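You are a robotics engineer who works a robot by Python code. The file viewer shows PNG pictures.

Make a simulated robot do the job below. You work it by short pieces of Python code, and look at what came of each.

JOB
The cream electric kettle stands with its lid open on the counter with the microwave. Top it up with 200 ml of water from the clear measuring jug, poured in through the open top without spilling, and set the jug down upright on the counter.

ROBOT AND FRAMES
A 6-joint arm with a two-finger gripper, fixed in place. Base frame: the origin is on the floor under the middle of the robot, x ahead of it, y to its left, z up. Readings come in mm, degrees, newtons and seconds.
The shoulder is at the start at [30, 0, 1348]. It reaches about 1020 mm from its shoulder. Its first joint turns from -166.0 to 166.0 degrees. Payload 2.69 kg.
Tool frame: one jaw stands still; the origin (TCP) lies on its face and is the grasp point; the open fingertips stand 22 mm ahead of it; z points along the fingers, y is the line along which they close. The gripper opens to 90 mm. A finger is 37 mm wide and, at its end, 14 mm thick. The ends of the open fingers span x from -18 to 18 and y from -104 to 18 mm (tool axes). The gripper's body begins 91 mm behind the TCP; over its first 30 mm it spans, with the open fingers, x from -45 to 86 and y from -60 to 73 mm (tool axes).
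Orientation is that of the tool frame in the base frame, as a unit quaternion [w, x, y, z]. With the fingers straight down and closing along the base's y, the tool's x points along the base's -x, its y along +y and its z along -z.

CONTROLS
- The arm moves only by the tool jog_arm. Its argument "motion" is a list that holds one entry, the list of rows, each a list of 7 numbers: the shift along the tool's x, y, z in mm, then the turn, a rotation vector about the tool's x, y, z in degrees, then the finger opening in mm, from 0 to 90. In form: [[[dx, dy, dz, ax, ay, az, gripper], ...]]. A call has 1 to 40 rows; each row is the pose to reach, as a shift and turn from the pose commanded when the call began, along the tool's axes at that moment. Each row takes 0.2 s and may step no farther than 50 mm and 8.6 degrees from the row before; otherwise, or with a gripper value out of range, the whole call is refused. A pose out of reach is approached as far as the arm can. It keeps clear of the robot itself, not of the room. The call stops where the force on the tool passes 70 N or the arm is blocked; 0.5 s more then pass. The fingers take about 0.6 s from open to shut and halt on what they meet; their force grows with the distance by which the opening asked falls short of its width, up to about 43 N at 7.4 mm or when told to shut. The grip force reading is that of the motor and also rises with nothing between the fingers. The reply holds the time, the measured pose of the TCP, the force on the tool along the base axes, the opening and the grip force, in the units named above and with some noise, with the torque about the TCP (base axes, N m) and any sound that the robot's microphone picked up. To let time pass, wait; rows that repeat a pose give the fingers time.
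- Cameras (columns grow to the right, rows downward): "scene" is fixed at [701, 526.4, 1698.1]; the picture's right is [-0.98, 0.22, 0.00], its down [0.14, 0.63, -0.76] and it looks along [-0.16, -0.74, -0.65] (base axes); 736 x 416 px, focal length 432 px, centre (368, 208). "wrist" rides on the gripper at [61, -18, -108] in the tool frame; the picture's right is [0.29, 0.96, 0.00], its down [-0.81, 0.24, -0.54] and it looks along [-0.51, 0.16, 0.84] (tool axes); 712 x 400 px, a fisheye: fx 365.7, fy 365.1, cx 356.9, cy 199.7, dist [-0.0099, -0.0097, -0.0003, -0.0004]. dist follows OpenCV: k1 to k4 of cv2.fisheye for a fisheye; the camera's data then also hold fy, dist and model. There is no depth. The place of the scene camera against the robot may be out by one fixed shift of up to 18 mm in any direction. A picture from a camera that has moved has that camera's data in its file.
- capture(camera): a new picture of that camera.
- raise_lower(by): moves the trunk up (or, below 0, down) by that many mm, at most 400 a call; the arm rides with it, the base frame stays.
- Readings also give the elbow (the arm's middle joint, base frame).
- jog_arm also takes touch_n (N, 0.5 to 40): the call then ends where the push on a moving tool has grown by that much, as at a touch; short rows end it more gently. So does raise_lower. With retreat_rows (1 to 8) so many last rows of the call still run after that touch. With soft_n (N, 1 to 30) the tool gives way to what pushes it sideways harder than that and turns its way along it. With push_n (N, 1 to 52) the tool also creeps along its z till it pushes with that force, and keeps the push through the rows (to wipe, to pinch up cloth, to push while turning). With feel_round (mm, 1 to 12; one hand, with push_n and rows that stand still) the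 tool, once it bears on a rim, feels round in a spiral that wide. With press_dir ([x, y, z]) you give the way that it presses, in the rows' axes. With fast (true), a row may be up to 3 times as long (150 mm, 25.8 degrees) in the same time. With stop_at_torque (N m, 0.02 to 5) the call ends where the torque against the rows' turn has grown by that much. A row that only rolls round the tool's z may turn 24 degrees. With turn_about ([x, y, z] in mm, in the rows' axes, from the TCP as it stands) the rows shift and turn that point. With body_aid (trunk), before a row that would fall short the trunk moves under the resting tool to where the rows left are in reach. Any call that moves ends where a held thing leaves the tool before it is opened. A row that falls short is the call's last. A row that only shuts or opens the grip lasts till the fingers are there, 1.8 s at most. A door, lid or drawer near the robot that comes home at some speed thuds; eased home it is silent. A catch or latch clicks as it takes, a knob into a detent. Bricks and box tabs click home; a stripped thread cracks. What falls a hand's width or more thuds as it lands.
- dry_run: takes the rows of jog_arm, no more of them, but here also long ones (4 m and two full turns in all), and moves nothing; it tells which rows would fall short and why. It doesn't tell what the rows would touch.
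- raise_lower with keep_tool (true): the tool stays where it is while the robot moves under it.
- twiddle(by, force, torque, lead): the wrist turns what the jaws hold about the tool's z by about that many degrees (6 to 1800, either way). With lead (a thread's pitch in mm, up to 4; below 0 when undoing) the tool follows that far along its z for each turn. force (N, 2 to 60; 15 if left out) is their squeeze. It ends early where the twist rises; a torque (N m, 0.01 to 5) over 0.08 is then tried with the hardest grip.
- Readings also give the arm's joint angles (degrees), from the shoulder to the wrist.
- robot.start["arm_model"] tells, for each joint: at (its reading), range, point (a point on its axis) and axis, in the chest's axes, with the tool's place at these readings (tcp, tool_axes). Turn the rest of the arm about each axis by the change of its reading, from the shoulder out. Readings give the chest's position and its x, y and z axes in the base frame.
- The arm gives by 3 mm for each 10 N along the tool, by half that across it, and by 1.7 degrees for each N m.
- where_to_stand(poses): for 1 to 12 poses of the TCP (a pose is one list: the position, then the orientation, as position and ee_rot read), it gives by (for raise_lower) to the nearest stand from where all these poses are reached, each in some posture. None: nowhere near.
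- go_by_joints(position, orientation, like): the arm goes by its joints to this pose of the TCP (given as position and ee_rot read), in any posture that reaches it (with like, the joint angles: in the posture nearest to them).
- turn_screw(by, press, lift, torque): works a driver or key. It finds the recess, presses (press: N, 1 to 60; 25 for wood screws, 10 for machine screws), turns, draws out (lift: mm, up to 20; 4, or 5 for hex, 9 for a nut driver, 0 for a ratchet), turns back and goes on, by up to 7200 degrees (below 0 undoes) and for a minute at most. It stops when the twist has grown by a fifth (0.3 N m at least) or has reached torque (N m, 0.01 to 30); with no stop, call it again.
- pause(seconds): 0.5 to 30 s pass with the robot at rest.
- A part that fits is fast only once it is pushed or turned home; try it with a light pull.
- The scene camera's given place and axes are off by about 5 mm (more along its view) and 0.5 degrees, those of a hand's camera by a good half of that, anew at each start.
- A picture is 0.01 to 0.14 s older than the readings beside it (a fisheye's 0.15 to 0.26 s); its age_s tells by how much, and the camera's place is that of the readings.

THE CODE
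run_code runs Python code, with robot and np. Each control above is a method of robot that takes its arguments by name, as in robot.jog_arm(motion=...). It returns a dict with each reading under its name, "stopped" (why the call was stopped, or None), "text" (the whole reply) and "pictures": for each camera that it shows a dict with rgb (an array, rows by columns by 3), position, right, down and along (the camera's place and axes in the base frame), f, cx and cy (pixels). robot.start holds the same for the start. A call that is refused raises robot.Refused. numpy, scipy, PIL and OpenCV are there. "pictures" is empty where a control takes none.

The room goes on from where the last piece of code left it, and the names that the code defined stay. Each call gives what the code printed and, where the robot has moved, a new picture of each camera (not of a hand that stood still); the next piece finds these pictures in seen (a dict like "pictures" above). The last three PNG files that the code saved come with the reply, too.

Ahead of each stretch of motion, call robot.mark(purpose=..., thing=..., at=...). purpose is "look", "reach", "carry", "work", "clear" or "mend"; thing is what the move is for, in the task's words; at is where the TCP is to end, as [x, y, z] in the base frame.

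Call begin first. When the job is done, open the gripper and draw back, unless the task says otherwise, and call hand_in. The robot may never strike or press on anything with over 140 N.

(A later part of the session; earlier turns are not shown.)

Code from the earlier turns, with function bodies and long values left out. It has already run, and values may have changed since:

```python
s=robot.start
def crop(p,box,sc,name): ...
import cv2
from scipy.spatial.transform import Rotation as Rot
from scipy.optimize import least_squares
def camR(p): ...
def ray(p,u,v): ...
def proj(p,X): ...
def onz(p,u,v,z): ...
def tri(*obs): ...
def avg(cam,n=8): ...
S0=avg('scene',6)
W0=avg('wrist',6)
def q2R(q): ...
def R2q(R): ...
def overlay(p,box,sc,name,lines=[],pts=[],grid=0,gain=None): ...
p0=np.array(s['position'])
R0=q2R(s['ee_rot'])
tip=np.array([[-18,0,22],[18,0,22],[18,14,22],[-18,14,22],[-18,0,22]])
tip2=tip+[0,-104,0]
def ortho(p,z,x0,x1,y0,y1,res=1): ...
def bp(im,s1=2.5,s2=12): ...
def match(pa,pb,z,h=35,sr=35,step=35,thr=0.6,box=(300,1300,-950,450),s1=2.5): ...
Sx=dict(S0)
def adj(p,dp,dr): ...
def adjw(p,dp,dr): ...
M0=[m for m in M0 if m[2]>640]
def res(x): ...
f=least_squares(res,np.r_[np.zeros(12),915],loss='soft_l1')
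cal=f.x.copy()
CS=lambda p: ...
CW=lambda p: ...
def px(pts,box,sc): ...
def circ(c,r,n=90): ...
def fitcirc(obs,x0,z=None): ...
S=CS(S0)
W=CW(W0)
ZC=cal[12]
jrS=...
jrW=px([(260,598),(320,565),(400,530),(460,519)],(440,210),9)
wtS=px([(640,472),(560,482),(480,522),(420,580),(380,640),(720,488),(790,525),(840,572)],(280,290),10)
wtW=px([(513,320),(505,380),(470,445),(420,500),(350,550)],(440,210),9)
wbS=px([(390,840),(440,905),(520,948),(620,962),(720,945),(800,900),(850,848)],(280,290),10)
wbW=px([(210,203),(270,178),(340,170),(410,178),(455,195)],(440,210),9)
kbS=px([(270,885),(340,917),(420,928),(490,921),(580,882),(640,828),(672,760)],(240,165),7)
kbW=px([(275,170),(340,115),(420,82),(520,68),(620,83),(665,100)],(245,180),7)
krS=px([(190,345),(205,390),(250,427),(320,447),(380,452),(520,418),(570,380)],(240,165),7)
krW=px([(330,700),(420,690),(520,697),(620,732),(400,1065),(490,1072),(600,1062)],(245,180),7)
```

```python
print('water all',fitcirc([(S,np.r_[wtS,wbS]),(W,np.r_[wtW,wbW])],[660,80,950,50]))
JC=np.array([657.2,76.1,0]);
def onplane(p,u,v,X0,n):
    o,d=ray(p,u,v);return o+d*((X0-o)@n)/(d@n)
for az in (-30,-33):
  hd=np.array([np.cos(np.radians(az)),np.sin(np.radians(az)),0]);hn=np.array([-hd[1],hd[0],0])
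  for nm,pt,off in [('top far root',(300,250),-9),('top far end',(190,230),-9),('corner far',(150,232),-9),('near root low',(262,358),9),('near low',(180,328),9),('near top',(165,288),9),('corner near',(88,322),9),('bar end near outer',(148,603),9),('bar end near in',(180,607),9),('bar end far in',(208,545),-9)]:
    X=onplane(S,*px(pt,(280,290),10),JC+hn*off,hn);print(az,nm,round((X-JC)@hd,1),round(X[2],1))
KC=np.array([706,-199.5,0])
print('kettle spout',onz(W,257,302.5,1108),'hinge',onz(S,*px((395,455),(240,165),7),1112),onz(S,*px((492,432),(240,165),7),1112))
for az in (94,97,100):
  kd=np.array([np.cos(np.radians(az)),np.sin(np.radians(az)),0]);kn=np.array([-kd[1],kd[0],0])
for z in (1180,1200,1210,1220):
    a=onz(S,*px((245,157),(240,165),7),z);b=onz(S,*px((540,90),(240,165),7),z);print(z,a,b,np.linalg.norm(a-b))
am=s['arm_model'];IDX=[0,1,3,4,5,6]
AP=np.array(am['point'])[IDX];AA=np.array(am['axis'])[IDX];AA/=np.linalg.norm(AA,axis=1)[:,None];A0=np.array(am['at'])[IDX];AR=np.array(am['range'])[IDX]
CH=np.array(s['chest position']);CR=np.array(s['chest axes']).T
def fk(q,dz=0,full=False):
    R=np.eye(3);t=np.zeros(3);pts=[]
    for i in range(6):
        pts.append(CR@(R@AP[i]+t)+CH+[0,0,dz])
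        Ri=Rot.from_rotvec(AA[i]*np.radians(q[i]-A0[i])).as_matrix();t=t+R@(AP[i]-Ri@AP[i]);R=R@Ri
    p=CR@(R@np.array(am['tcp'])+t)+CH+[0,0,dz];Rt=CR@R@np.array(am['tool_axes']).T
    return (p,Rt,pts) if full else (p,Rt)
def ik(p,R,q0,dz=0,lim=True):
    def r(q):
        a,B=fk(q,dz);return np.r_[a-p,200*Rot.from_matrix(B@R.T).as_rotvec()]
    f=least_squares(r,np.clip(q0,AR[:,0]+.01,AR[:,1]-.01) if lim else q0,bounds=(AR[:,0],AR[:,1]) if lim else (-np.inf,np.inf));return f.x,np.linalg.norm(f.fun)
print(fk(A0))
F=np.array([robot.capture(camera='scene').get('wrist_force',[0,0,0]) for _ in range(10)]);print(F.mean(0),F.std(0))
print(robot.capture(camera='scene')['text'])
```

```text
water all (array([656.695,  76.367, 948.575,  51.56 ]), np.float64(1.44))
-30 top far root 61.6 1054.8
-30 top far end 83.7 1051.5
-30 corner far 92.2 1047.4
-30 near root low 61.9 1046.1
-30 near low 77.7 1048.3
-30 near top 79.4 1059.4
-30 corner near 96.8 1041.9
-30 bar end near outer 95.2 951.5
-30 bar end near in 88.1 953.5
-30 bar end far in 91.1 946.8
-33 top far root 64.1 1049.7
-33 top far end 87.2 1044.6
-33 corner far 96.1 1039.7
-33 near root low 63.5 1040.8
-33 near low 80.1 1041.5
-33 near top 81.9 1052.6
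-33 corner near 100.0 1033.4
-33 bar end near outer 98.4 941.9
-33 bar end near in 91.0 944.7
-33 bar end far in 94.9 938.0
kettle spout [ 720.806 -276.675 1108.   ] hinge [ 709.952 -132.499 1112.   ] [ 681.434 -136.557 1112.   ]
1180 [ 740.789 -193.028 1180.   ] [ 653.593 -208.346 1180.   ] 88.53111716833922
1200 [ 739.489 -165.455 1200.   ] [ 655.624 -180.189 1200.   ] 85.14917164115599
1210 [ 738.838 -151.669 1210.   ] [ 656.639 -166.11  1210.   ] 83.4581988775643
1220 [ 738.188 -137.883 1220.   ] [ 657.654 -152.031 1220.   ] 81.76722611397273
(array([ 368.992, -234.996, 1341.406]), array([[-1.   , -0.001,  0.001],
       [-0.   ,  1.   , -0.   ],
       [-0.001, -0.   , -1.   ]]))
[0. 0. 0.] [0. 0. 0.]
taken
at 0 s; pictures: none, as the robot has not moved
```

```python
for uv in [(369,127),(372,250),(337,334),(341,200),(364,130)]:
    print(uv,R0.T@(onplane(W,*uv,p0,R0[:,1])-p0))
def Rz(a): return Rot.from_euler('z',a,degrees=True).as_matrix()
def Ry(a): return Rot.from_euler('y',a,degrees=True).as_matrix()
# jug frame: origin at base centre, x to spout, z up
LIP=np.array([71,0,144.])
def grasp_in_jug(a,rad=90,h=108,w=9):
    xt=np.array([-1,0,0.]);zt=np.array([0,0,-1.]);R=Ry(-a)@np.c_[xt,np.cross(zt,xt),zt]
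    return np.array([-rad,0,h])+R[:,1]*w,R
def tool_from(lip,az,tilt,G):
    Rj=Rz(az)@Ry(tilt);return lip+Rj@(G[0]-LIP),Rj@G[1]
for a in (0,12):
  G=grasp_in_jug(a)
  for dz in (0,-150):
    lip0=np.array([657.2,76.1,ZC])+Rz(148)@LIP
    p,R=tool_from(lip0,148,0,G)
    sols=[ik(p,R,[0,60,60,0,60,j6],dz) for j6 in (-150,150)];q,e=min(sols,key=lambda t:t[1]);print('a',a,'dz',dz,'grasp',p,R[:,2],q.round(0),round(e,1))
    for az in (148,130):
        qq=q.copy()
        for t in (20,35,50,60,70,80,90):
            lip=np.array([706,-201,1135])-Rz(az)@[22,0,0]
            qq,e=ik(*tool_from(lip,az,t,G),qq,dz);print('   ',az,t,qq.round(0),round(e,1))
```

```text
(369, 127) [21.597  0.     3.312]
(372, 250) [ 17.914  -0.    -53.479]
(337, 334) [ -8.618  -0.    -54.58 ]
(341, 200) [-13.433   0.     12.542]
(364, 130) [16.727  0.    12.684]
a 0 dz 0 grasp [ 728.755   20.775 1016.391] [ 0.  0. -1.] [  -2.   67.   63.    0.   49. -146.] 0.0
    148 20 [  19.   82.   12.   -5.   64. -166.] 13.8
    148 35 [  18.   85.    2.   -9.   65. -164.] 27.5
    148 50 [  16.   83.    2.  -17.   64. -158.] 75.5
    148 60 [  13.   82.    2.  -25.   63. -151.] 109.4
    148 70 [  10.   82.    2.  -39.   64. -138.] 143.4
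    148 80 [   4.   87.    2.  -66.   67. -111.] 173.4
    148 90 [   1.   97.    2. -104.   73.  -73.] 190.9
    130 20 [  21.   82.   12.  -10.   68. -149.] 4.4
    130 35 [  18.   85.    2.  -19.   71. -144.] 31.7
    130 50 [  14.   84.    2.  -33.   70. -135.] 71.7
    130 60 [  11.   84.    2.  -45.   72. -126.] 97.8
    130 70 [   7.   86.    2.  -59.   74. -113.] 121.6
    130 80 [  4.  90.   2. -77.  77. -98.] 140.7
    130 90 [  1.  95.   2. -95.  83. -81.] 153.1
a 0 dz -150 grasp [ 728.755   20.775 1016.391] [ 0.  0. -1.] [  -2.   54.   65.    0.   61. -146.] 0.0
    148 20 [  19.   72.   12.   -5.   71. -167.] 26.4
    148 35 [  18.   74.    2.   -9.   72. -165.] 10.6
    148 50 [  16.   72.    2.  -14.   70. -162.] 54.7
    148 60 [  14.   70.    2.  -20.   69. -158.] 86.6
    148 70 [  12.   69.    2.  -28.   69. -152.] 120.0
    148 80 [   8.   70.    2.  -41.   70. -140.] 153.7
    148 90 [   3.   74.    2.  -65.   72. -118.] 184.5
    130 20 [  21.   72.   12.  -10.   76. -151.] 17.3
    130 35 [  19.   74.    2.  -18.   77. -148.] 15.0
    130 50 [  15.   72.    2.  -29.   76. -143.] 52.5
    130 60 [  12.   72.    2.  -38.   76. -137.] 78.5
    130 70 [   9.   72.    2.  -50.   77. -128.] 104.2
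    130 80 [   5.   74.    2.  -64.   79. -117.] 128.3
    130 90 [   1.   78.    2.  -81.   82. -104.] 148.6
a 12 dz 0 grasp [ 728.755   20.775 1016.391] [-0.176  0.11  -0.978] [   0.   75.   47.    7.   69. -151.] 0.0
    148 20 [  20.   82.   12.   -2.   69. -168.] 44.5
    148 35 [  19.   79.   12.   -6.   67. -166.] 0.8
    148 50 [  17.   82.    2.  -11.   70. -163.] 46.2
    148 60 [  15.   80.    2.  -15.   69. -159.] 81.2
    148 70 [  13.   79.    2.  -23.   70. -153.] 117.5
    148 80 [   9.   80.    2.  -35.   71. -142.] 153.8
    148 90 [   3.   84.    2.  -59.   73. -119.] 186.7
    130 20 [  23.   82.   12.   -4.   73. -152.] 32.2
    130 35 [  20.   84.    2.  -12.   75. -149.] 5.2
    130 50 [  17.   82.    2.  -22.   75. -143.] 47.6
    130 60 [  14.   81.    2.  -31.   75. -137.] 76.5
    130 70 [  10.   82.    2.  -42.   77. -128.] 104.8
    130 80 [   6.   84.    2.  -56.   79. -116.] 130.7
    130 90 [   2.   88.    2.  -73.   82. -101.] 151.7
a 12 dz -150 grasp [ 728.755   20.775 1016.391] [-0.176  0.11  -0.978] [   0.   63.   49.    6.   79. -150.] 0.0
    148 20 [  20.   72.   12.   -2.   76. -168.] 57.5
    148 35 [  19.   69.   12.   -5.   73. -167.] 18.4
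    148 50 [  17.   71.    2.  -10.   76. -165.] 24.4
    148 60 [  16.   69.    2.  -13.   75. -163.] 56.8
    148 70 [  14.   68.    2.  -19.   75. -159.] 91.2
    148 80 [  11.   67.    2.  -26.   75. -154.] 127.0
    148 90 [   8.   67.    2.  -38.   76. -144.] 163.0
    130 20 [  23.   71.   12.   -4.   80. -153.] 45.7
    130 35 [  20.   69.   12.  -11.   77. -150.] 10.9
    130 50 [  17.   71.    2.  -20.   80. -148.] 26.2
    130 60 [  15.   70.    2.  -27.   80. -144.] 53.8
    130 70 [  11.   70.    2.  -36.   80. -138.] 82.0
    130 80 [   8.   70.    2.  -47.   82. -131.] 109.9
    130 90 [   4.   72.    2.  -61.   84. -120.] 136.0
at 0 s; pictures: none, as the robot has not moved
```

```python
AR[2,0]=16
for a in (0,12):
  G=grasp_in_jug(a)
  for dz in (100,0,-150):
    lip0=np.array([657.2,76.1,ZC])+Rz(148)@LIP
    p,R=tool_from(lip0,148,0,G)
    sols=[ik(p,R,[0,60,60,0,60,j6],dz) for j6 in (-150,150)];q,e=min(sols,key=lambda t:t[1]);print('a',a,'dz',dz,'grasp',p,R[:,2],q.round(0),round(e,1))
    for az in (148,130):
        qq=q.copy()
        for t in (35,50,60,70,80,90):
            lip=np.array([706,-201,1135])-Rz(az)@[22,0,0]
            qq[2]=max(qq[2],50)
            qq,e=ik(*tool_from(lip,az,t,G),qq,dz);print('   ',az,t,qq.round(0),round(e,1))
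```

```text
a 0 dz 100 grasp [ 728.755   20.775 1016.391] [ 0.  0. -1.] [  -2.   78.   56.    0.   45. -146.] 0.0
    148 35 [  18.   71.   49.  -18.   27. -152.] 0.0
    148 50 [ 17.  61.  72. -98.  12. -72.] 0.0
    148 60 [  16.   57.   83. -142.   23.  -27.] 0.0
    148 70 [  14.   55.   91. -153.   39.  -15.] 0.0
    148 80 [  13.   55.   98. -157.   55.  -10.] 0.0
    148 90 [  12.   57.  102. -159.   71.   -7.] 0.0
    130 35 [  19.   69.   52.  -34.   32. -124.] 0.0
    130 50 [ 16.  61.  72. -84.  26. -73.] 0.0
    130 60 [  14.   58.   81. -111.   33.  -45.] 0.0
    130 70 [  11.   57.   88. -124.   45.  -31.] 0.0
    130 80 [   9.   57.   93. -131.   59.  -22.] 0.0
    130 90 [   7.   59.   97. -134.   73.  -17.] 0.0
a 0 dz 0 grasp [ 728.755   20.775 1016.391] [ 0.  0. -1.] [  -2.   67.   63.    0.   49. -146.] 0.0
    148 35 [  18.   63.   50.  -14.   34. -157.] 0.0
    148 50 [  17.   52.   73.  -61.   14. -110.] 0.0
    148 60 [  16.   47.   84. -125.   17.  -45.] 0.0
    148 70 [  14.   45.   93. -147.   31.  -23.] 0.0
    148 80 [  13.   44.  100. -154.   47.  -15.] 0.0
    148 90 [  12.   45.  106. -158.   63.  -11.] 0.0
    130 35 [  19.   61.   53.  -28.   39. -131.] 0.0
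    130 50 [ 16.  52.  72. -68.  28. -91.] 0.0
    130 60 [ 14.  48.  82. -98.  31. -61.] 0.0
    130 70 [  11.   46.   90. -117.   41.  -41.] 0.0
    130 80 [   9.   46.   96. -127.   54.  -30.] 0.0
    130 90 [   7.   47.  100. -132.   67.  -23.] 0.0
a 0 dz -150 grasp [ 728.755   20.775 1016.391] [ 0.  0. -1.] [  -2.   54.   65.    0.   61. -146.] 0.0
    148 35 [  18.   58.   37.  -10.   52. -162.] 0.0
    148 50 [  17.   43.   65.  -28.   26. -144.] 0.0
    148 60 [  16.   37.   78.  -67.   16. -106.] 0.0
    148 70 [  14.   33.   88. -121.   19.  -51.] 0.0
    148 80 [  13.   31.   97. -144.   32.  -28.] 0.0
    148 90 [  12.   30.  105. -153.   48.  -19.] 0.0
    130 35 [  19.   55.   41.  -21.   55. -141.] 0.0
    130 50 [  16.   43.   64.  -46.   37. -117.] 0.0
    130 60 [ 14.  38.  76. -71.  33. -92.] 0.0
    130 70 [ 11.  35.  85. -97.  36. -66.] 0.0
    130 80 [   9.   33.   93. -115.   45.  -48.] 0.0
    130 90 [   7.   33.   99. -126.   57.  -37.] 0.0
a 12 dz 100 grasp [ 728.755   20.775 1016.391] [-0.176  0.11  -0.978] [   0.   88.   35.    7.   67. -152.] 0.0
    148 35 [  19.   83.   18.   -6.   56. -164.] 0.0
    148 50 [  17.   62.   62.  -26.   21. -144.] 0.0
    148 60 [ 16.  56.  76. -88.  12. -82.] 0.0
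    148 70 [  15.   53.   88. -139.   22.  -30.] 0.0
    148 80 [  14.   51.   97. -152.   38.  -16.] 0.0
    148 90 [  12.   52.  104. -156.   55.  -10.] 0.0
    130 35 [  20.   77.   33.  -14.   51. -143.] 0.0
    130 50 [  17.   62.   63.  -43.   29. -114.] 0.0
    130 60 [ 15.  57.  76. -78.  26. -78.] 0.0
    130 70 [  13.   54.   85. -107.   33.  -48.] 0.0
    130 80 [  10.   53.   93. -122.   45.  -31.] 0.0
    130 90 [   7.   54.   98. -129.   58.  -22.] 0.0
a 12 dz 0 grasp [ 728.755   20.775 1016.391] [-0.176  0.11  -0.978] [   0.   75.   47.    7.   69. -151.] 0.0
    148 35 [  19.   77.   16.   -6.   64. -165.] 1.2
    148 50 [  17.   55.   61.  -19.   29. -152.] 0.0
    148 60 [  16.   48.   76.  -51.   15. -119.] 0.0
    148 70 [  15.   43.   88. -118.   16.  -52.] 0.0
    148 80 [  14.   41.   98. -144.   30.  -25.] 0.0
    148 90 [  12.   40.  105. -153.   46.  -15.] 0.0
    130 35 [  20.   70.   31.  -13.   60. -146.] 0.0
    130 50 [  17.   54.   62.  -35.   36. -124.] 0.0
    130 60 [ 15.  48.  75. -62.  29. -96.] 0.0
    130 70 [ 13.  45.  85. -92.  31. -65.] 0.0
    130 80 [  10.   43.   94. -113.   40.  -43.] 0.0
    130 90 [   7.   43.  100. -124.   53.  -31.] 0.0
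a 12 dz -150 grasp [ 728.755   20.775 1016.391] [-0.176  0.11  -0.978] [   0.   63.   49.    6.   79. -150.] 0.0
    148 35 [  19.   67.   16.   -5.   71. -166.] 18.7
    148 50 [  17.   49.   48.  -12.   46. -160.] 0.0
    148 60 [  16.   40.   66.  -25.   29. -148.] 0.0
    148 70 [  15.   33.   80.  -57.   17. -115.] 0.0
    148 80 [  14.   29.   92. -113.   18.  -58.] 0.0
    148 90 [  12.   26.  101. -141.   31.  -31.] 0.0
    130 35 [  20.   66.   16.  -11.   75. -150.] 11.2
    130 50 [  17.   48.   50.  -25.   51. -137.] 0.0
    130 60 [  15.   41.   65.  -42.   40. -121.] 0.0
    130 70 [ 13.  35.  78. -66.  34. -97.] 0.0
    130 80 [ 10.  31.  88. -92.  37. -71.] 0.0
    130 90 [   7.   29.   96. -111.   45.  -51.] 0.0
at 0 s; pictures: none, as the robot has not moved
```

```python
from scipy.interpolate import CubicSpline, PchipInterpolator
cmd={'p':p0.copy(),'R':R0.copy(),'g':90.}
def rows_of(poses):
    return [[*map(float,cmd['R'].T@(p-cmd['p'])),*map(float,Rot.from_matrix(cmd['R'].T@R).as_rotvec(degrees=True)),float(g)] for p,R,g in poses]
def run(poses,show=True,**kw):
    r=robot.jog_arm(motion=[rows_of(poses)],**kw)
    if r['stopped'] is None: cmd.update(p=np.array(poses[-1][0],float),R=poses[-1][1],g=poses[-1][2])
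    else: cmd.update(p=np.array(r['position']),R=q2R(r['ee_rot']),g=poses[-1][2])
    if show:
        print(r['text']);print('err',np.array(r['position'])-poses[-1][0],Rot.from_matrix(q2R(r['ee_rot'])@poses[-1][1].T).as_rotvec(degrees=True))
    return r
def ease(n,k=0.3):
    t=(np.arange(n)+.5)/n;v=np.minimum(1,np.minimum(t,1-t)/k);v=np.sin(v*np.pi/2);return np.cumsum(v)/v.sum()
camT=(R0.T@(W0['position']-p0),R0.T@camR(W0))
def wcam(p,R,rgb=None):
    q=dict(W0);q['position']=p+R@camT[0];q['right'],q['down'],q['along']=(R@camT[1]).T
    if rgb is not None:q['rgb']=rgb
    return CW(q)
def handle_line(JC,az,off=0):
    hd=Rz(az)@[-1,0,0];hn=Rz(az)@[0,1,0]
    return [JC+hd*r+hn*off+[0,0,z] for r,z in [(59,1053),(84,1053),(98,1038),(97,945),(89,945),(89,1035),(80,1044),(59,1044)]]
scene_lines=lambda:[circ([657.3,76.2,1056],59.3),circ([657,76,950],50),handle_line(JC,148),circ([705.5,-199,1108],60),circ([707,-201,910],79)]
mid=(np.array([560,-70,1270.]),Rz(55)@R0)
pre=(np.array([728.8,20.8,1135.]),Rz(148)@R0)
overlay(wcam(*mid),(0,0,712,400),1.5,'a.png',scene_lines())
overlay(wcam(*pre),(0,0,712,400),1.5,'b.png',scene_lines())
mid2=(np.array([560,-80,1250.]),Rz(62)@R0)
overlay(wcam(*mid2),(0,0,712,400),1.5,'c.png',scene_lines())
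```

```text
at 0 s; pictures: a.png, b.png, c.png
```

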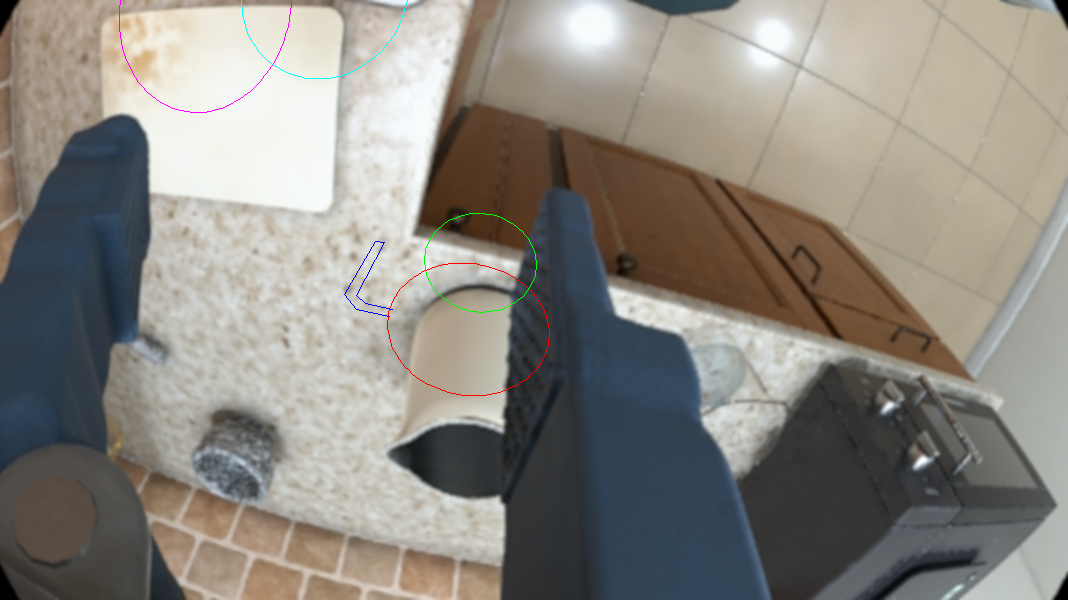

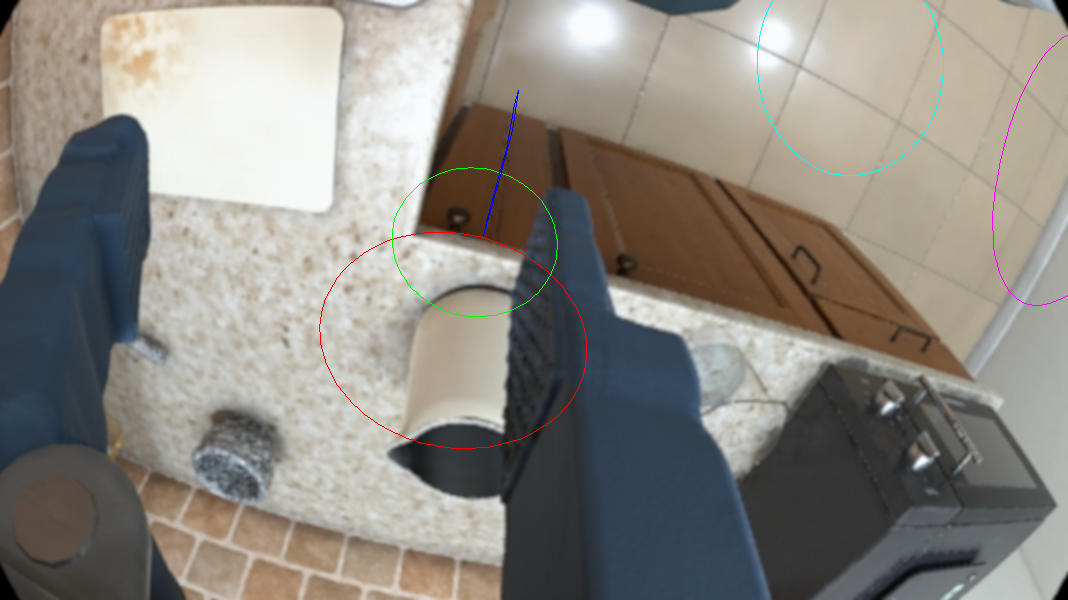

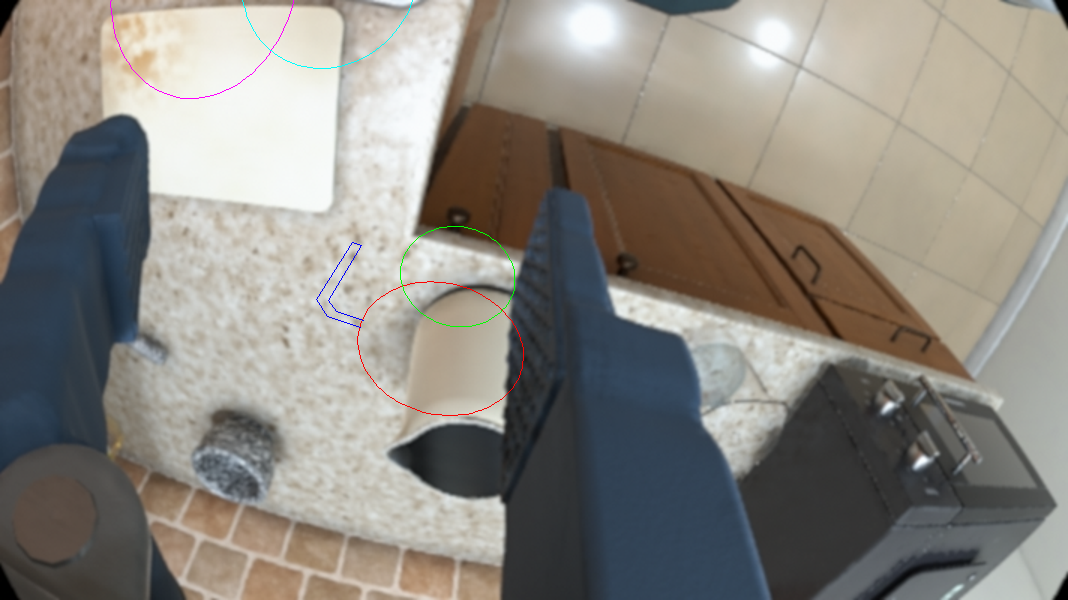

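```python
def lin(p1,R1,g1,n,k=0.3,start=None):
    pa,Ra,ga=start or (cmd['p'],cmd['R'],cmd['g']);rv=Rot.from_matrix(R1@Ra.T).as_rotvec()
    return [(pa+(np.array(p1)-pa)*u,Rot.from_rotvec(rv*u).as_matrix()@Ra,ga+(g1-ga)*u) for u in ease(n,k)]
robot.mark(purpose='reach',thing='clear measuring jug (handle)',at=[729,21,1016])
r1=run(lin([540,-88,1275],Rz(66)@R0,90,11))
S1=avg('scene',6);W1=avg('wrist',8)
overlay(CW(W1),(0,0,712,400),2,'a.png',scene_lines())
overlay(CW(W1),(190,130,360,290),6,'b.png',grid=10)
```

```text
time_s: 2.7
position: [538.7, -87.0, 1276.0]
ee_rot: [-0.001, -0.544, 0.839, 0.0]
wrist_force: [-0.1, -0.2, 0.1]
wrist_torque: [-0.03, 0.01, 0.01]
opening: 90.1
grip_force: 0.1
joint angles: [9.6, 22.3, 0.0, 104.6, 0.0, 53.0, -75.5]
elbow: [220.8, -33.8, 1708.2]
joints allow a turn about the tool's z of: [240.0, -90.0]
trunk travel left (down, up): [-417.0, 123.0]
chest position: [2.5, -0.6, 1347.9]
chest axes: [[1.0, 0.0, -0.0028], [0.0, 1.0, 0.0004], [0.0028, -0.0004, 1.0]]
err [-1.3  1.   1. ] [-0.063  0.096 -0.197]
at 3 s; pictures: scene, wrist, a.png, b.png
```

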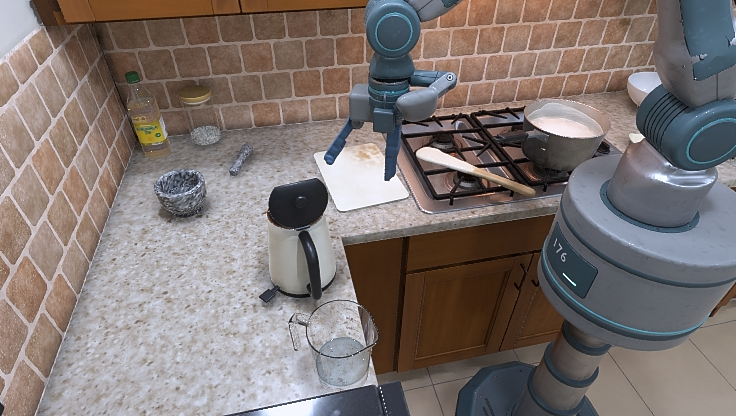

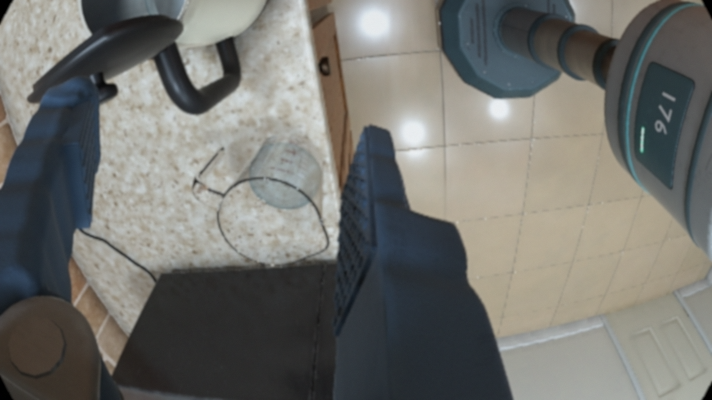

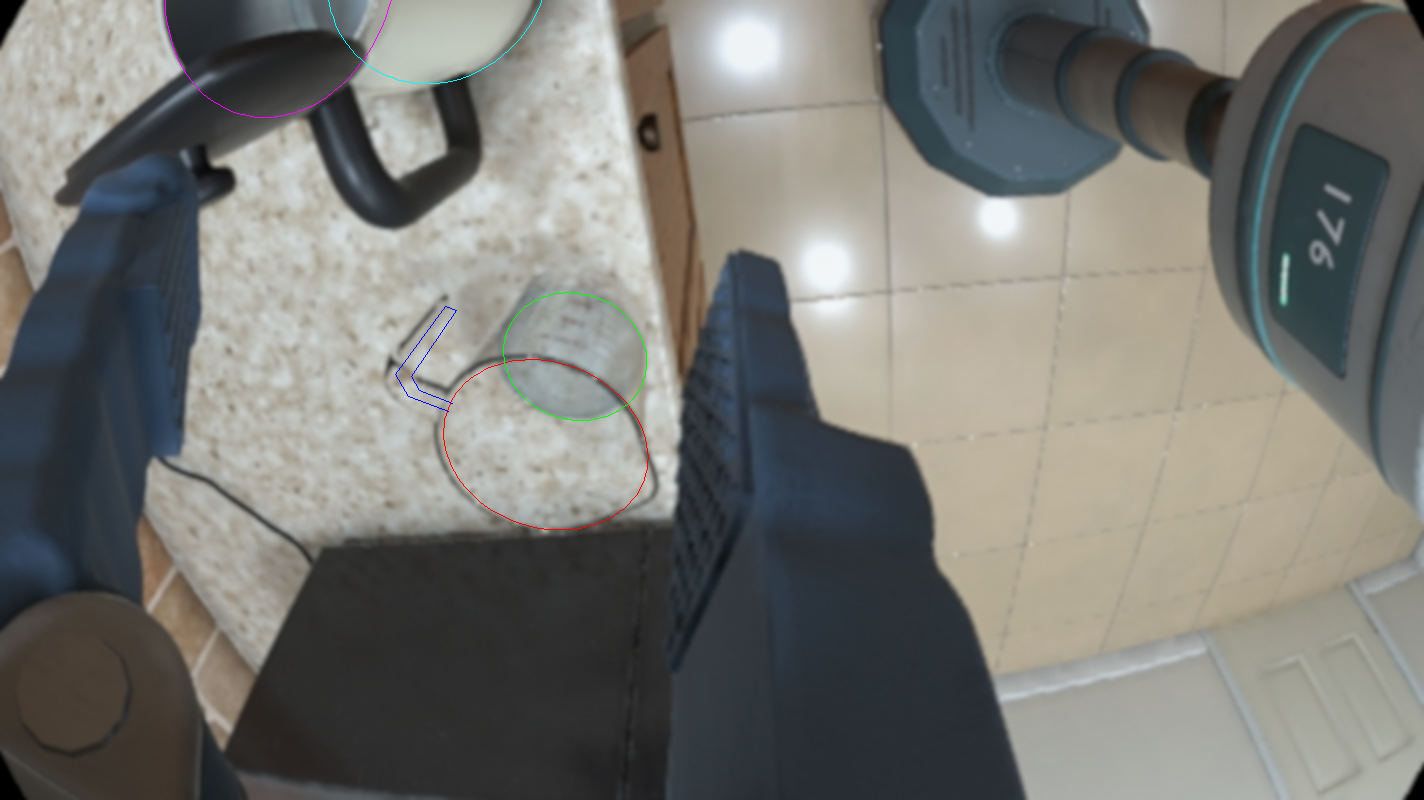

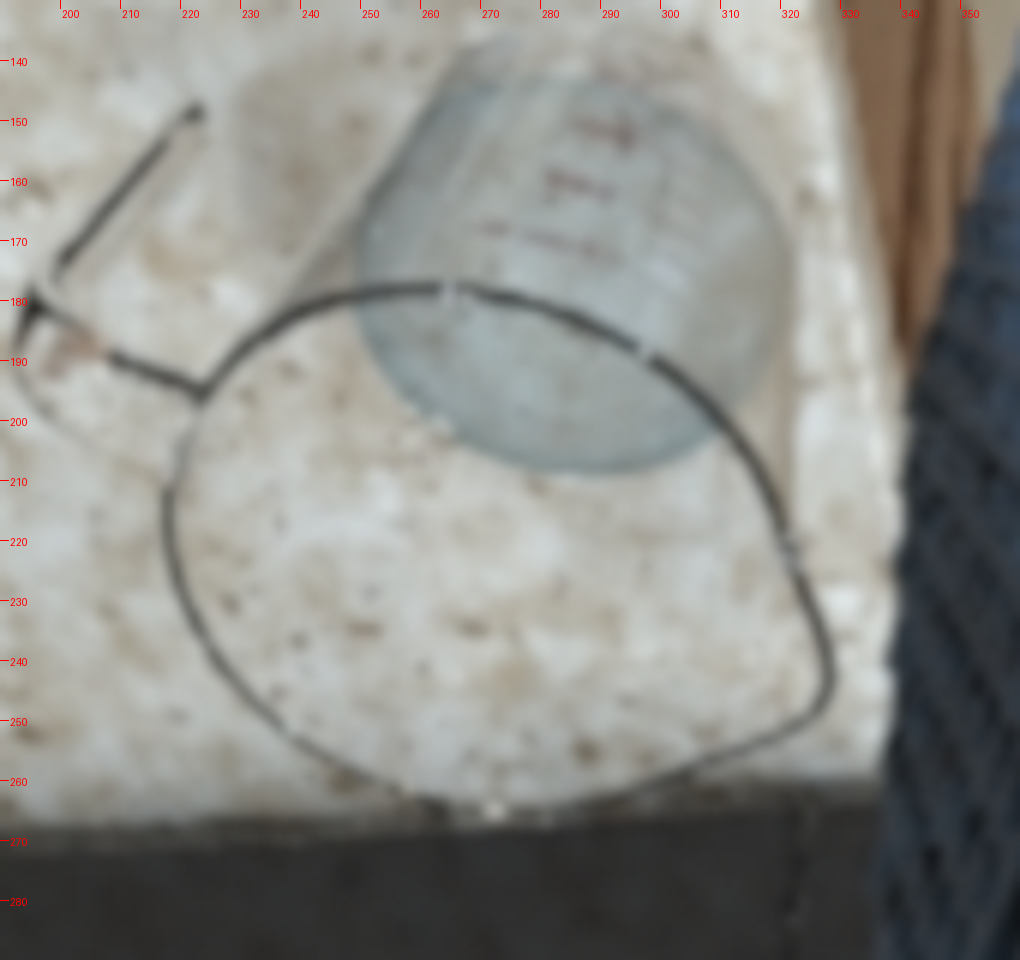

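```python
M1=match(CS(S0),CW(W1),ZC,h=24,sr=14,step=24,thr=0.75,s1=2)
M1=[m for m in M1 if m[2]>640 and not(m[2]<770 and m[3]>-100)];print(len(M1))
for m in M1[::4]: print(np.array(m[2:]))
p1=np.array(r1['position']);R1=q2R(r1['ee_rot'])
overlay(CS(S1),(310,90,430,195),8,'a.png',[tip@R1.T+p1,tip2@R1.T+p1],[p1],grid=10)
overlay(CW(W1),(10,0,290,130),5,'b.png',grid=10)
```

```text
7
[1094.    -284.       7.275   -2.713    0.806]
[902.      4.      6.273  -1.524   0.966]
at 3 s; pictures: a.png, b.png
```

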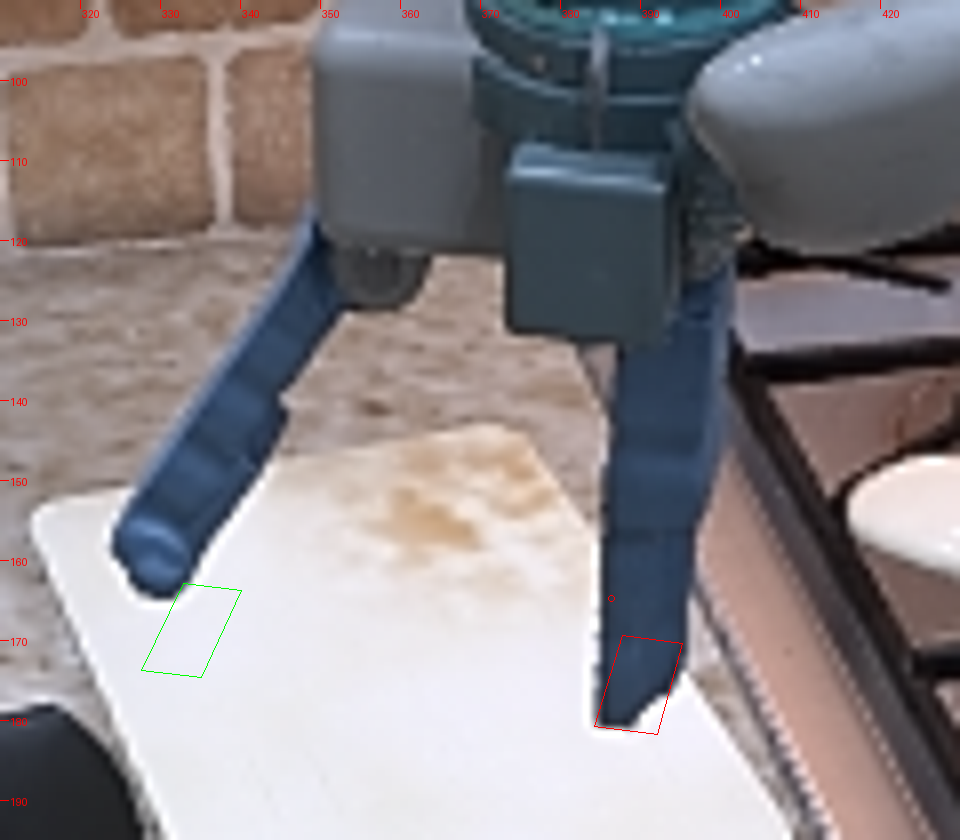

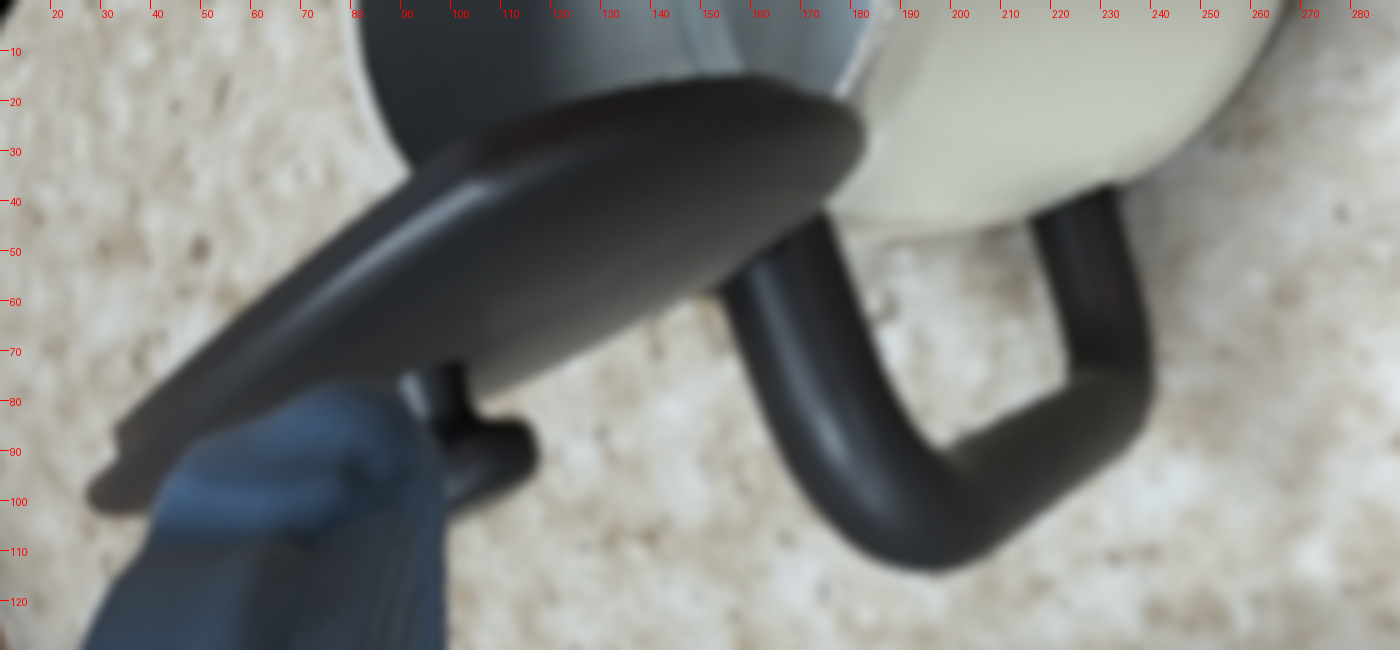

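```python
M1=match(CS(S0),CW(W1),ZC,h=20,sr=12,step=16,thr=0.7,s1=2.5)
M1=[m for m in M1 if m[2]>625 and not(m[2]<770 and m[3]>-30)];print(len(M1))
def res(x):
    S=adj(S0,x[0:3],x[3:6]);Wa=adjw(W0,x[6:9],x[9:12]);Wb=adj(adjw(W1,x[6:9],x[9:12]),x[13:16],np.zeros(3));z=x[12];r=[]
    for m in M0: r+=list((proj(Wa,onz(S,*m[0],z))[0]-m[1])/0.4)
    for m in M1: r+=list((proj(Wb,onz(S,*m[0],z))[0]-m[1])/0.4)
    r+=list((proj(Wa,onz(S,342,237.7,z))[0]-[276.5,157.5])/1.5)
    r+=list((proj(S,R0@[0,5,22]+p0)[0]-[451,98.5])/1.)
    r+=list((proj(S,R1@[-17,0,22]+p1)[0]-[384.7,180.5])/1.)
    r+=list(x[0:3]/10)+list(x[3:6]/0.35)+list(x[6:9]/2)+list(x[9:12]/0.25)+list(x[13:16]/0.5)
    return np.array(r)
f=least_squares(res,np.r_[cal[:13],0,0,0],loss='soft_l1');print(f.x,np.sqrt(np.diag(np.linalg.inv(f.jac.T@f.jac))),f.fun.std(),f.fun[-21:],sep='\n')
cal=f.x.copy();ZC=cal[12];S=CS(S0);W=CW(W0);Wb=CW(W1)
jrW1=px([(168,520),(185,610),(230,685),(300,745),(380,787),(570,803),(240,350),(310,307),(400,290),(500,295),(600,328),(690,385)],(190,130),6)
jr=fitcirc([(S,jrS),(W,jrW),(Wb,jrW1)],[660,80,1050,60]);print('jug rim',jr)
sp=tri((S,378,340.5),(W,523.5,268.8),(Wb,327.5,246.7));print('spout',sp)
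wW1=px([(355,270),(375,350),(420,408),(490,455),(580,476),(660,465),(780,340),(795,270),(770,190),(720,130)],(190,130),6)
print('water',fitcirc([(S,wtS),(W,wtW),(Wb,wW1[:7])],[660,80,950,50]))
print('water b',fitcirc([(S,wbS),(W,wbW),(Wb,px([(460,90),(530,75),(600,80),(680,105)],(190,130),6))],[660,80,950,50]))
JC=np.r_[jr[0][:2],0];d=sp[0]-JC;print('az',np.degrees(np.arctan2(d[1],d[0])),np.hypot(*d[:2]))
krW1=px([(355,10),(368,90),(405,165),(875,10),(840,88)],(10,0),5)
print('kettle rim',fitcirc([(S,krS),(W,krW),(Wb,krW1)],[710,-200,1100,60]))
print('lid corners',tri((S,275,187.4),(Wb,31,91)),tri((S,317,177.8),(Wb,105,33)))
for nm,a,b in [('corner far',(150,232),(33,292)),('near low corner',(88,322),(15,360)),('end far outer',(185,535),(195,105))]:
    print(nm,tri((S,*px(a,(280,290),10)),(Wb,*px(b,(190,130),6))))
for uv,xx in [((81,143),18),((85,228),18),((97,90),-18),((100,150),-18),((83,85),18),((37,345),20)]:
    print(uv,R0.T@(onplane(W,*uv,p0+R0[:,0]*xx,R0[:,0])-p0))
for uv,xx in [((346,141),18),((345.5,146),-18),((333.5,163),-18),((358,122),0)]:
    print(uv,R1.T@(onplane(S,*uv,p1+R1[:,0]*xx,R1[:,0])-p1))
overlay(W1,(180,135,250,225),12,'a.png',grid=10,gain=(90,210))
overlay(S0,(280,305,320,355),20,'b.png',grid=5,gain=(90,220))
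```

```text
61
[  9.518  -2.1     5.376  -0.534   0.467   0.045   1.701   1.104   5.56    0.171   0.126   0.074 913.411  -0.123   0.093  -0.24 ]
[3.479 4.661 3.808 0.06  0.098 0.202 1.46  1.415 1.714 0.052 0.14  0.169 3.547 0.512 0.497 0.554]
0.5466847326443818
[ 0.525  0.716 -0.09   0.132  0.582  0.383  0.952 -0.21   0.538 -1.525  1.335  0.13   0.85   0.552  2.78   0.685  0.505  0.296 -0.247  0.186 -0.481]
jug rim (array([ 658.356,   75.973, 1059.339,   59.276]), np.float64(0.77))
spout (array([ 597.9,  114.4, 1056. ]), [np.float64(1.1), np.float64(1.5), np.float64(1.5)])
water (array([657.183,  76.012, 957.624,  47.639]), np.float64(1.09))
water b (array([656.654,  75.378, 955.659,  53.656]), np.float64(0.52))
az 147.55905331783572 71.63464324423055
kettle rim (array([ 706.335, -197.154, 1108.891,   58.806]), np.float64(1.82))
lid corners (array([ 738.7, -148.1, 1212.8]), [np.float64(0.6), np.float64(0.6)]) (array([ 658.2, -159. , 1216. ]), [np.float64(0.1), np.float64(0.1)])
corner far (array([ 733.8,   15.3, 1041.6]), [np.float64(0.7), np.float64(0.7)])
near low corner (array([ 746.2,   30.7, 1038.1]), [np.float64(0.0), np.float64(0.0)])
end far outer (array([735. ,  19.1, 947.8]), [np.float64(1.2), np.float64(1.2)])
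(81, 143) [ 18.    -64.849 -45.551]
(85, 228) [ 18.    -46.445 -68.921]
(97, 90) [ -18.    -146.218   67.357]
(100, 150) [-18.    -99.753   8.079]
(83, 85) [ 18.    -90.394 -13.557]
(37, 345) [ 20.    -40.121 -91.516]
(346, 141) [ 18.    -78.581 -28.696]
(345.5, 146) [-18.    -70.168 -41.084]
(333.5, 163) [-18.    -93.008  -3.405]
(358, 122) [  0.    -52.119 -78.98 ]
at 3 s; pictures: a.png, b.png
```

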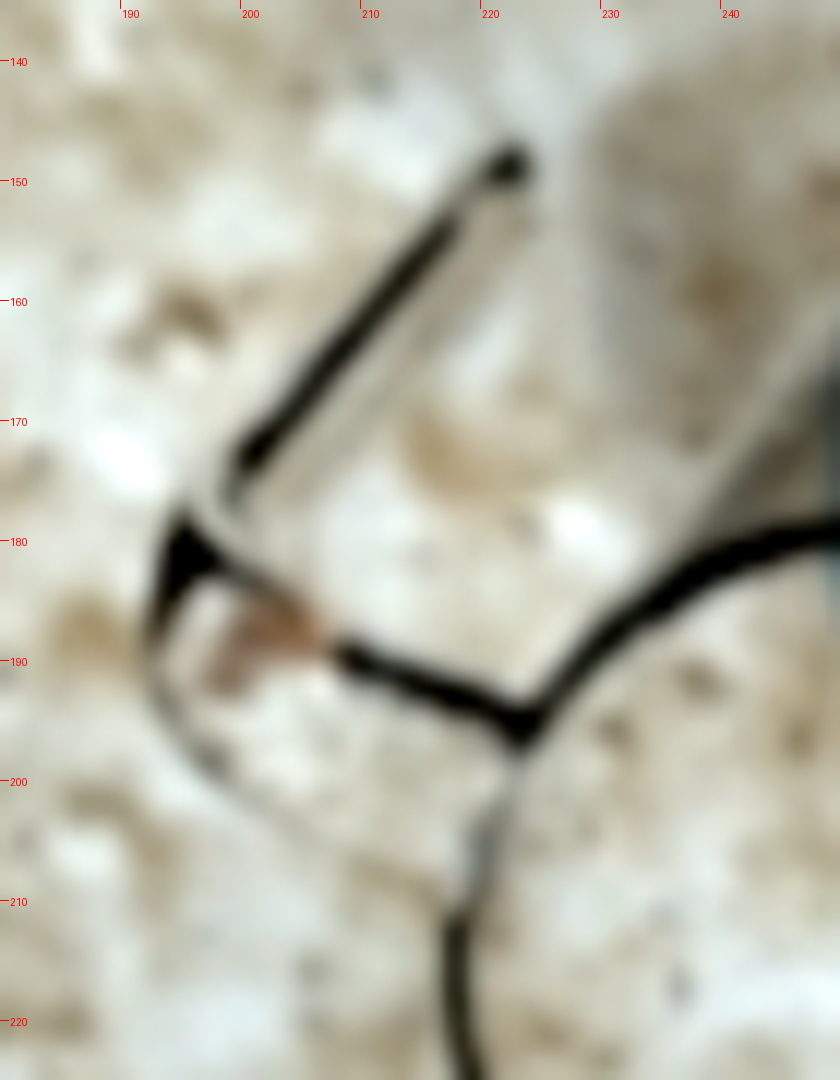

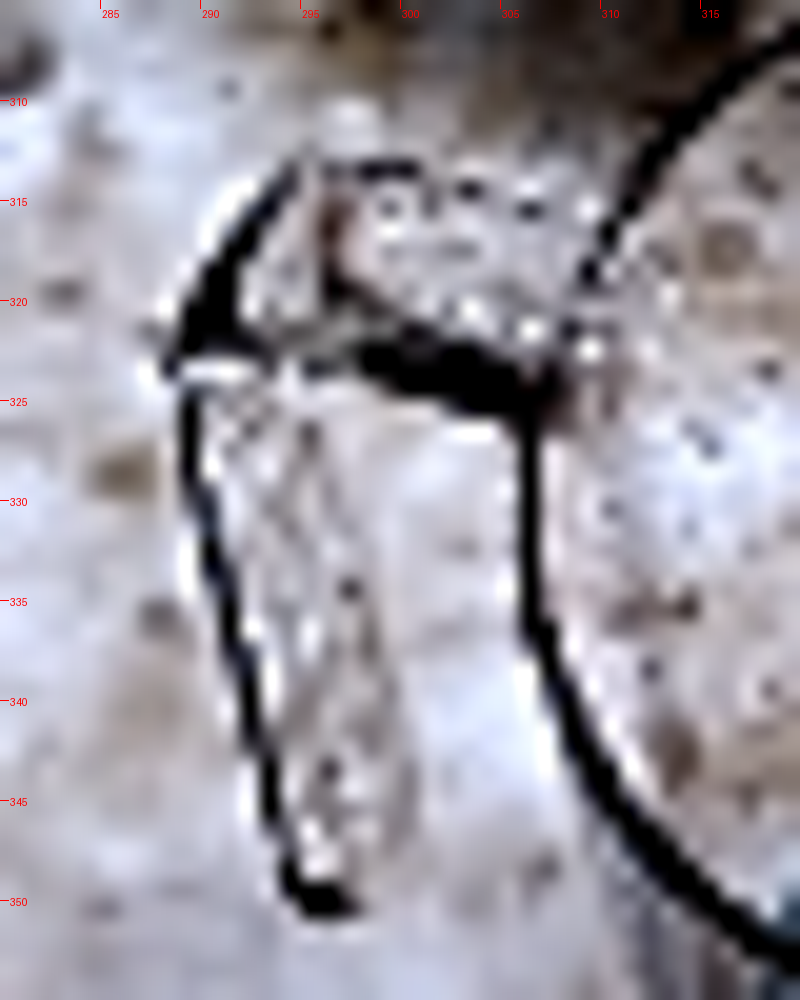

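```python
def intool(pic,p,R):
    q=dict(pic);q['position']=R.T@(pic['position']-p);q['right'],q['down'],q['along']=(R.T@camR(pic)).T;return q
T0=intool(CS(S0),p0,R0);T1=intool(CS(S1),p1,R1)
overlay(S1,(320,0,480,190),6,'a.png',grid=10)
overlay(S0,(420,0,510,60),10,'b.png',grid=10)
print(tri((T0,479.5,5.5),(T1,451,77)))
print('knob',tri((S,301.5,202),(Wb,104,96)),'k handle',tri((S,313,261),(Wb,190,103)))
```

```text
(array([ -12. ,   89.8, -175.2]), [np.float64(0.7), np.float64(0.7)])
knob (array([ 693.7, -123.2, 1189.9]), [np.float64(0.3), np.float64(0.3)]) k handle (array([ 689.2,  -77.9, 1076.8]), [np.float64(3.5), np.float64(3.5)])
at 3 s; pictures: a.png, b.png
```

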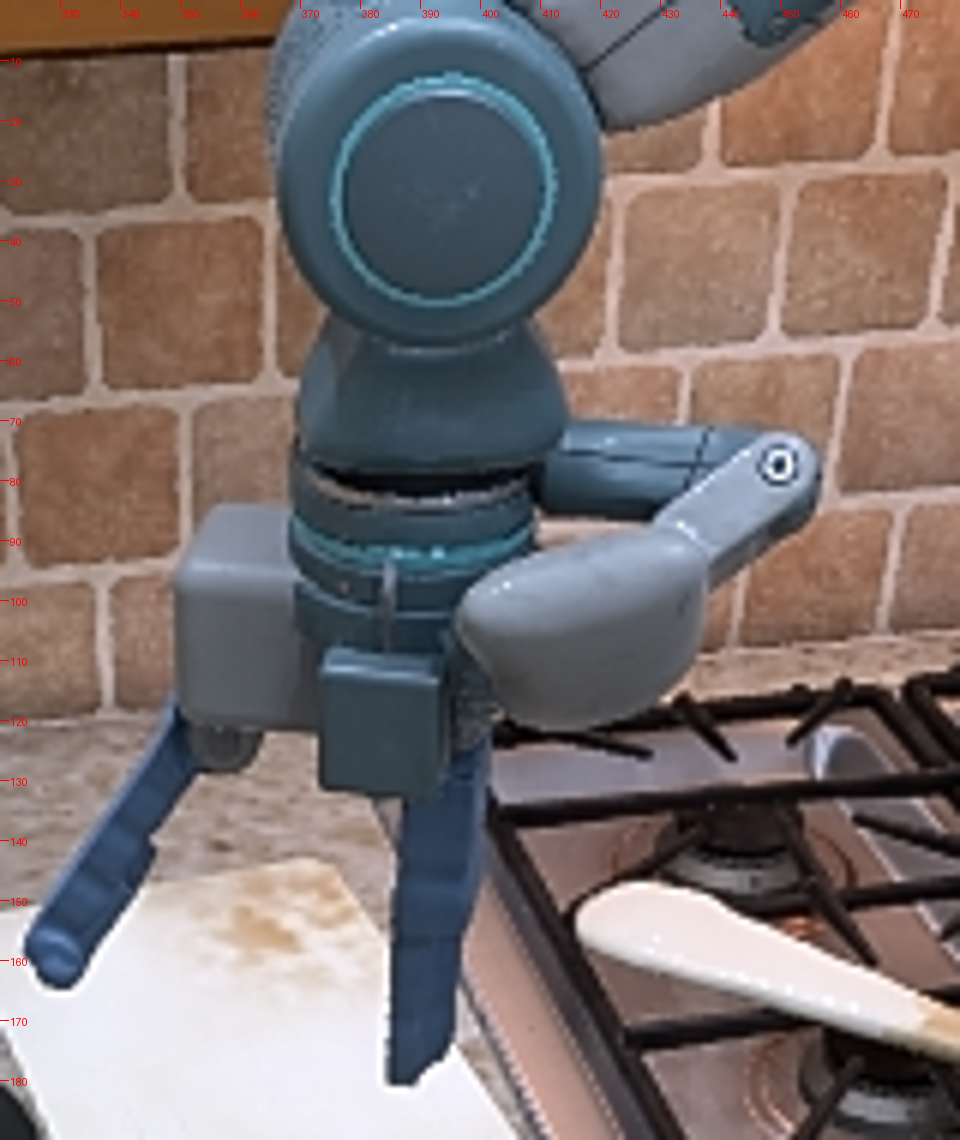

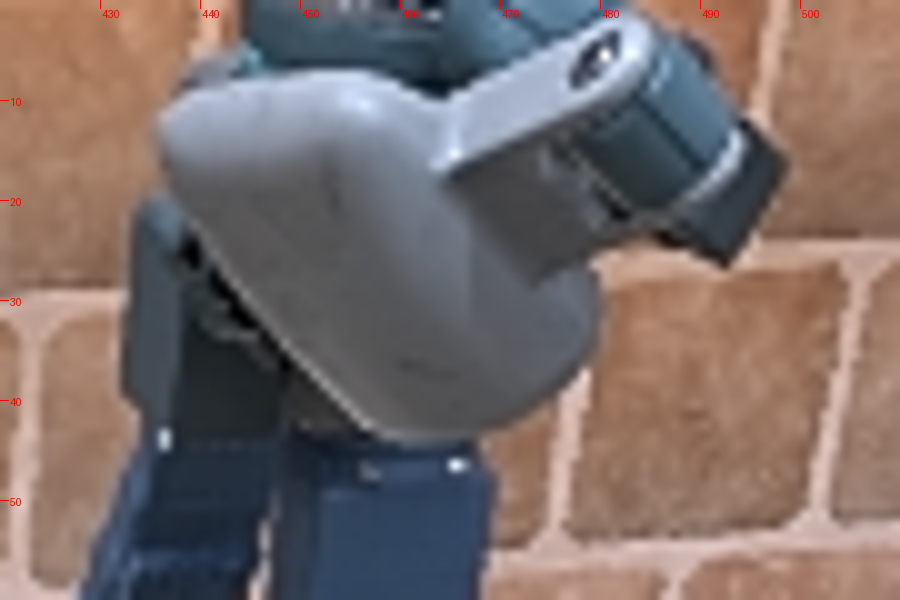

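```python
JAZ=147.3;JB=np.array([658.3,76,ZC])
def gpose(a,rad,z,w):
    G=grasp_in_jug(a,rad,z-JB[2],w);return JB+Rz(JAZ)@G[0],Rz(JAZ)@G[1]
pp,Rp=gpose(5,88,1110,16)
print(pp,Rp)
pa=cmd['p'];Ra=cmd['R'];c1=np.array([690,20,1225.]);rv=Rot.from_matrix(Rp@Ra.T).as_rotvec()
poses=[((1-u)**2*pa+2*u*(1-u)*c1+u*u*pp,Rot.from_rotvec(rv*u).as_matrix()@Ra,90-50*u) for u in ease(14)]
print(robot.dry_run(motion=[rows_of(poses)])['text'])
robot.mark(purpose='reach',thing='clear measuring jug (handle)',at=[722,23,1040])
r2=run(poses)
S2=avg('scene',6);W2=avg('wrist',8)
p2=np.array(r2['position']);R2=q2R(r2['ee_rot'])
def handle_line(JC,az,off=0):
    hd=Rz(az)@[-1,0,0];hn=Rz(az)@[0,1,0]
    return [np.r_[JC[:2],0]+hd*r+hn*off+[0,0,z] for r,z in [(59,1052),(85,1050),(97.5,1040),(96,947)]]
scene_lines=lambda:[circ([658.3,76,1059.3],59.3),circ([657,76,956],50),handle_line(JB,JAZ,10),handle_line(JB,JAZ,-10),circ([706.3,-198,1109],60),circ([707,-201,914],79)]
overlay(CW(W2),(0,0,712,400),2,'a.png',scene_lines())
overlay(CW(W2),(260,30,400,190),6,'b.png',grid=10)
overlay(CS(S2),(240,190,390,370),6,'c.png',[tip@R2.T+p2],[p2],grid=10)
```

```text
[ 723.709   14.995 1110.   ] [[ 0.838 -0.54  -0.073]
 [-0.538 -0.842  0.047]
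 [-0.087  0.    -0.996]]
every row is in reach
time_s: 6.8
position: [723.6, 13.3, 1113.6]
ee_rot: [-0.011, 0.959, -0.281, -0.042]
wrist_force: [-0.3, 0.6, 0.1]
wrist_torque: [-0.03, 0.0, 0.02]
opening: 40.0
grip_force: 0.0
joint angles: [-0.3, 58.9, 0.0, 63.8, 2.9, 61.2, -148.4]
elbow: [396.4, -0.4, 1521.7]
joints allow a turn about the tool's z of: [320.0, -20.0]
trunk travel left (down, up): [-417.0, 123.0]
chest position: [5.6, -0.9, 1346.8]
chest axes: [[1.0, 0.0, -0.0041], [0.0, 1.0, 0.0], [0.0041, 0.0, 1.0]]
err [-0.109 -1.695  3.6  ] [-0.135  0.055  0.044]
at 7 s; pictures: scene, wrist, a.png, b.png, c.png
```

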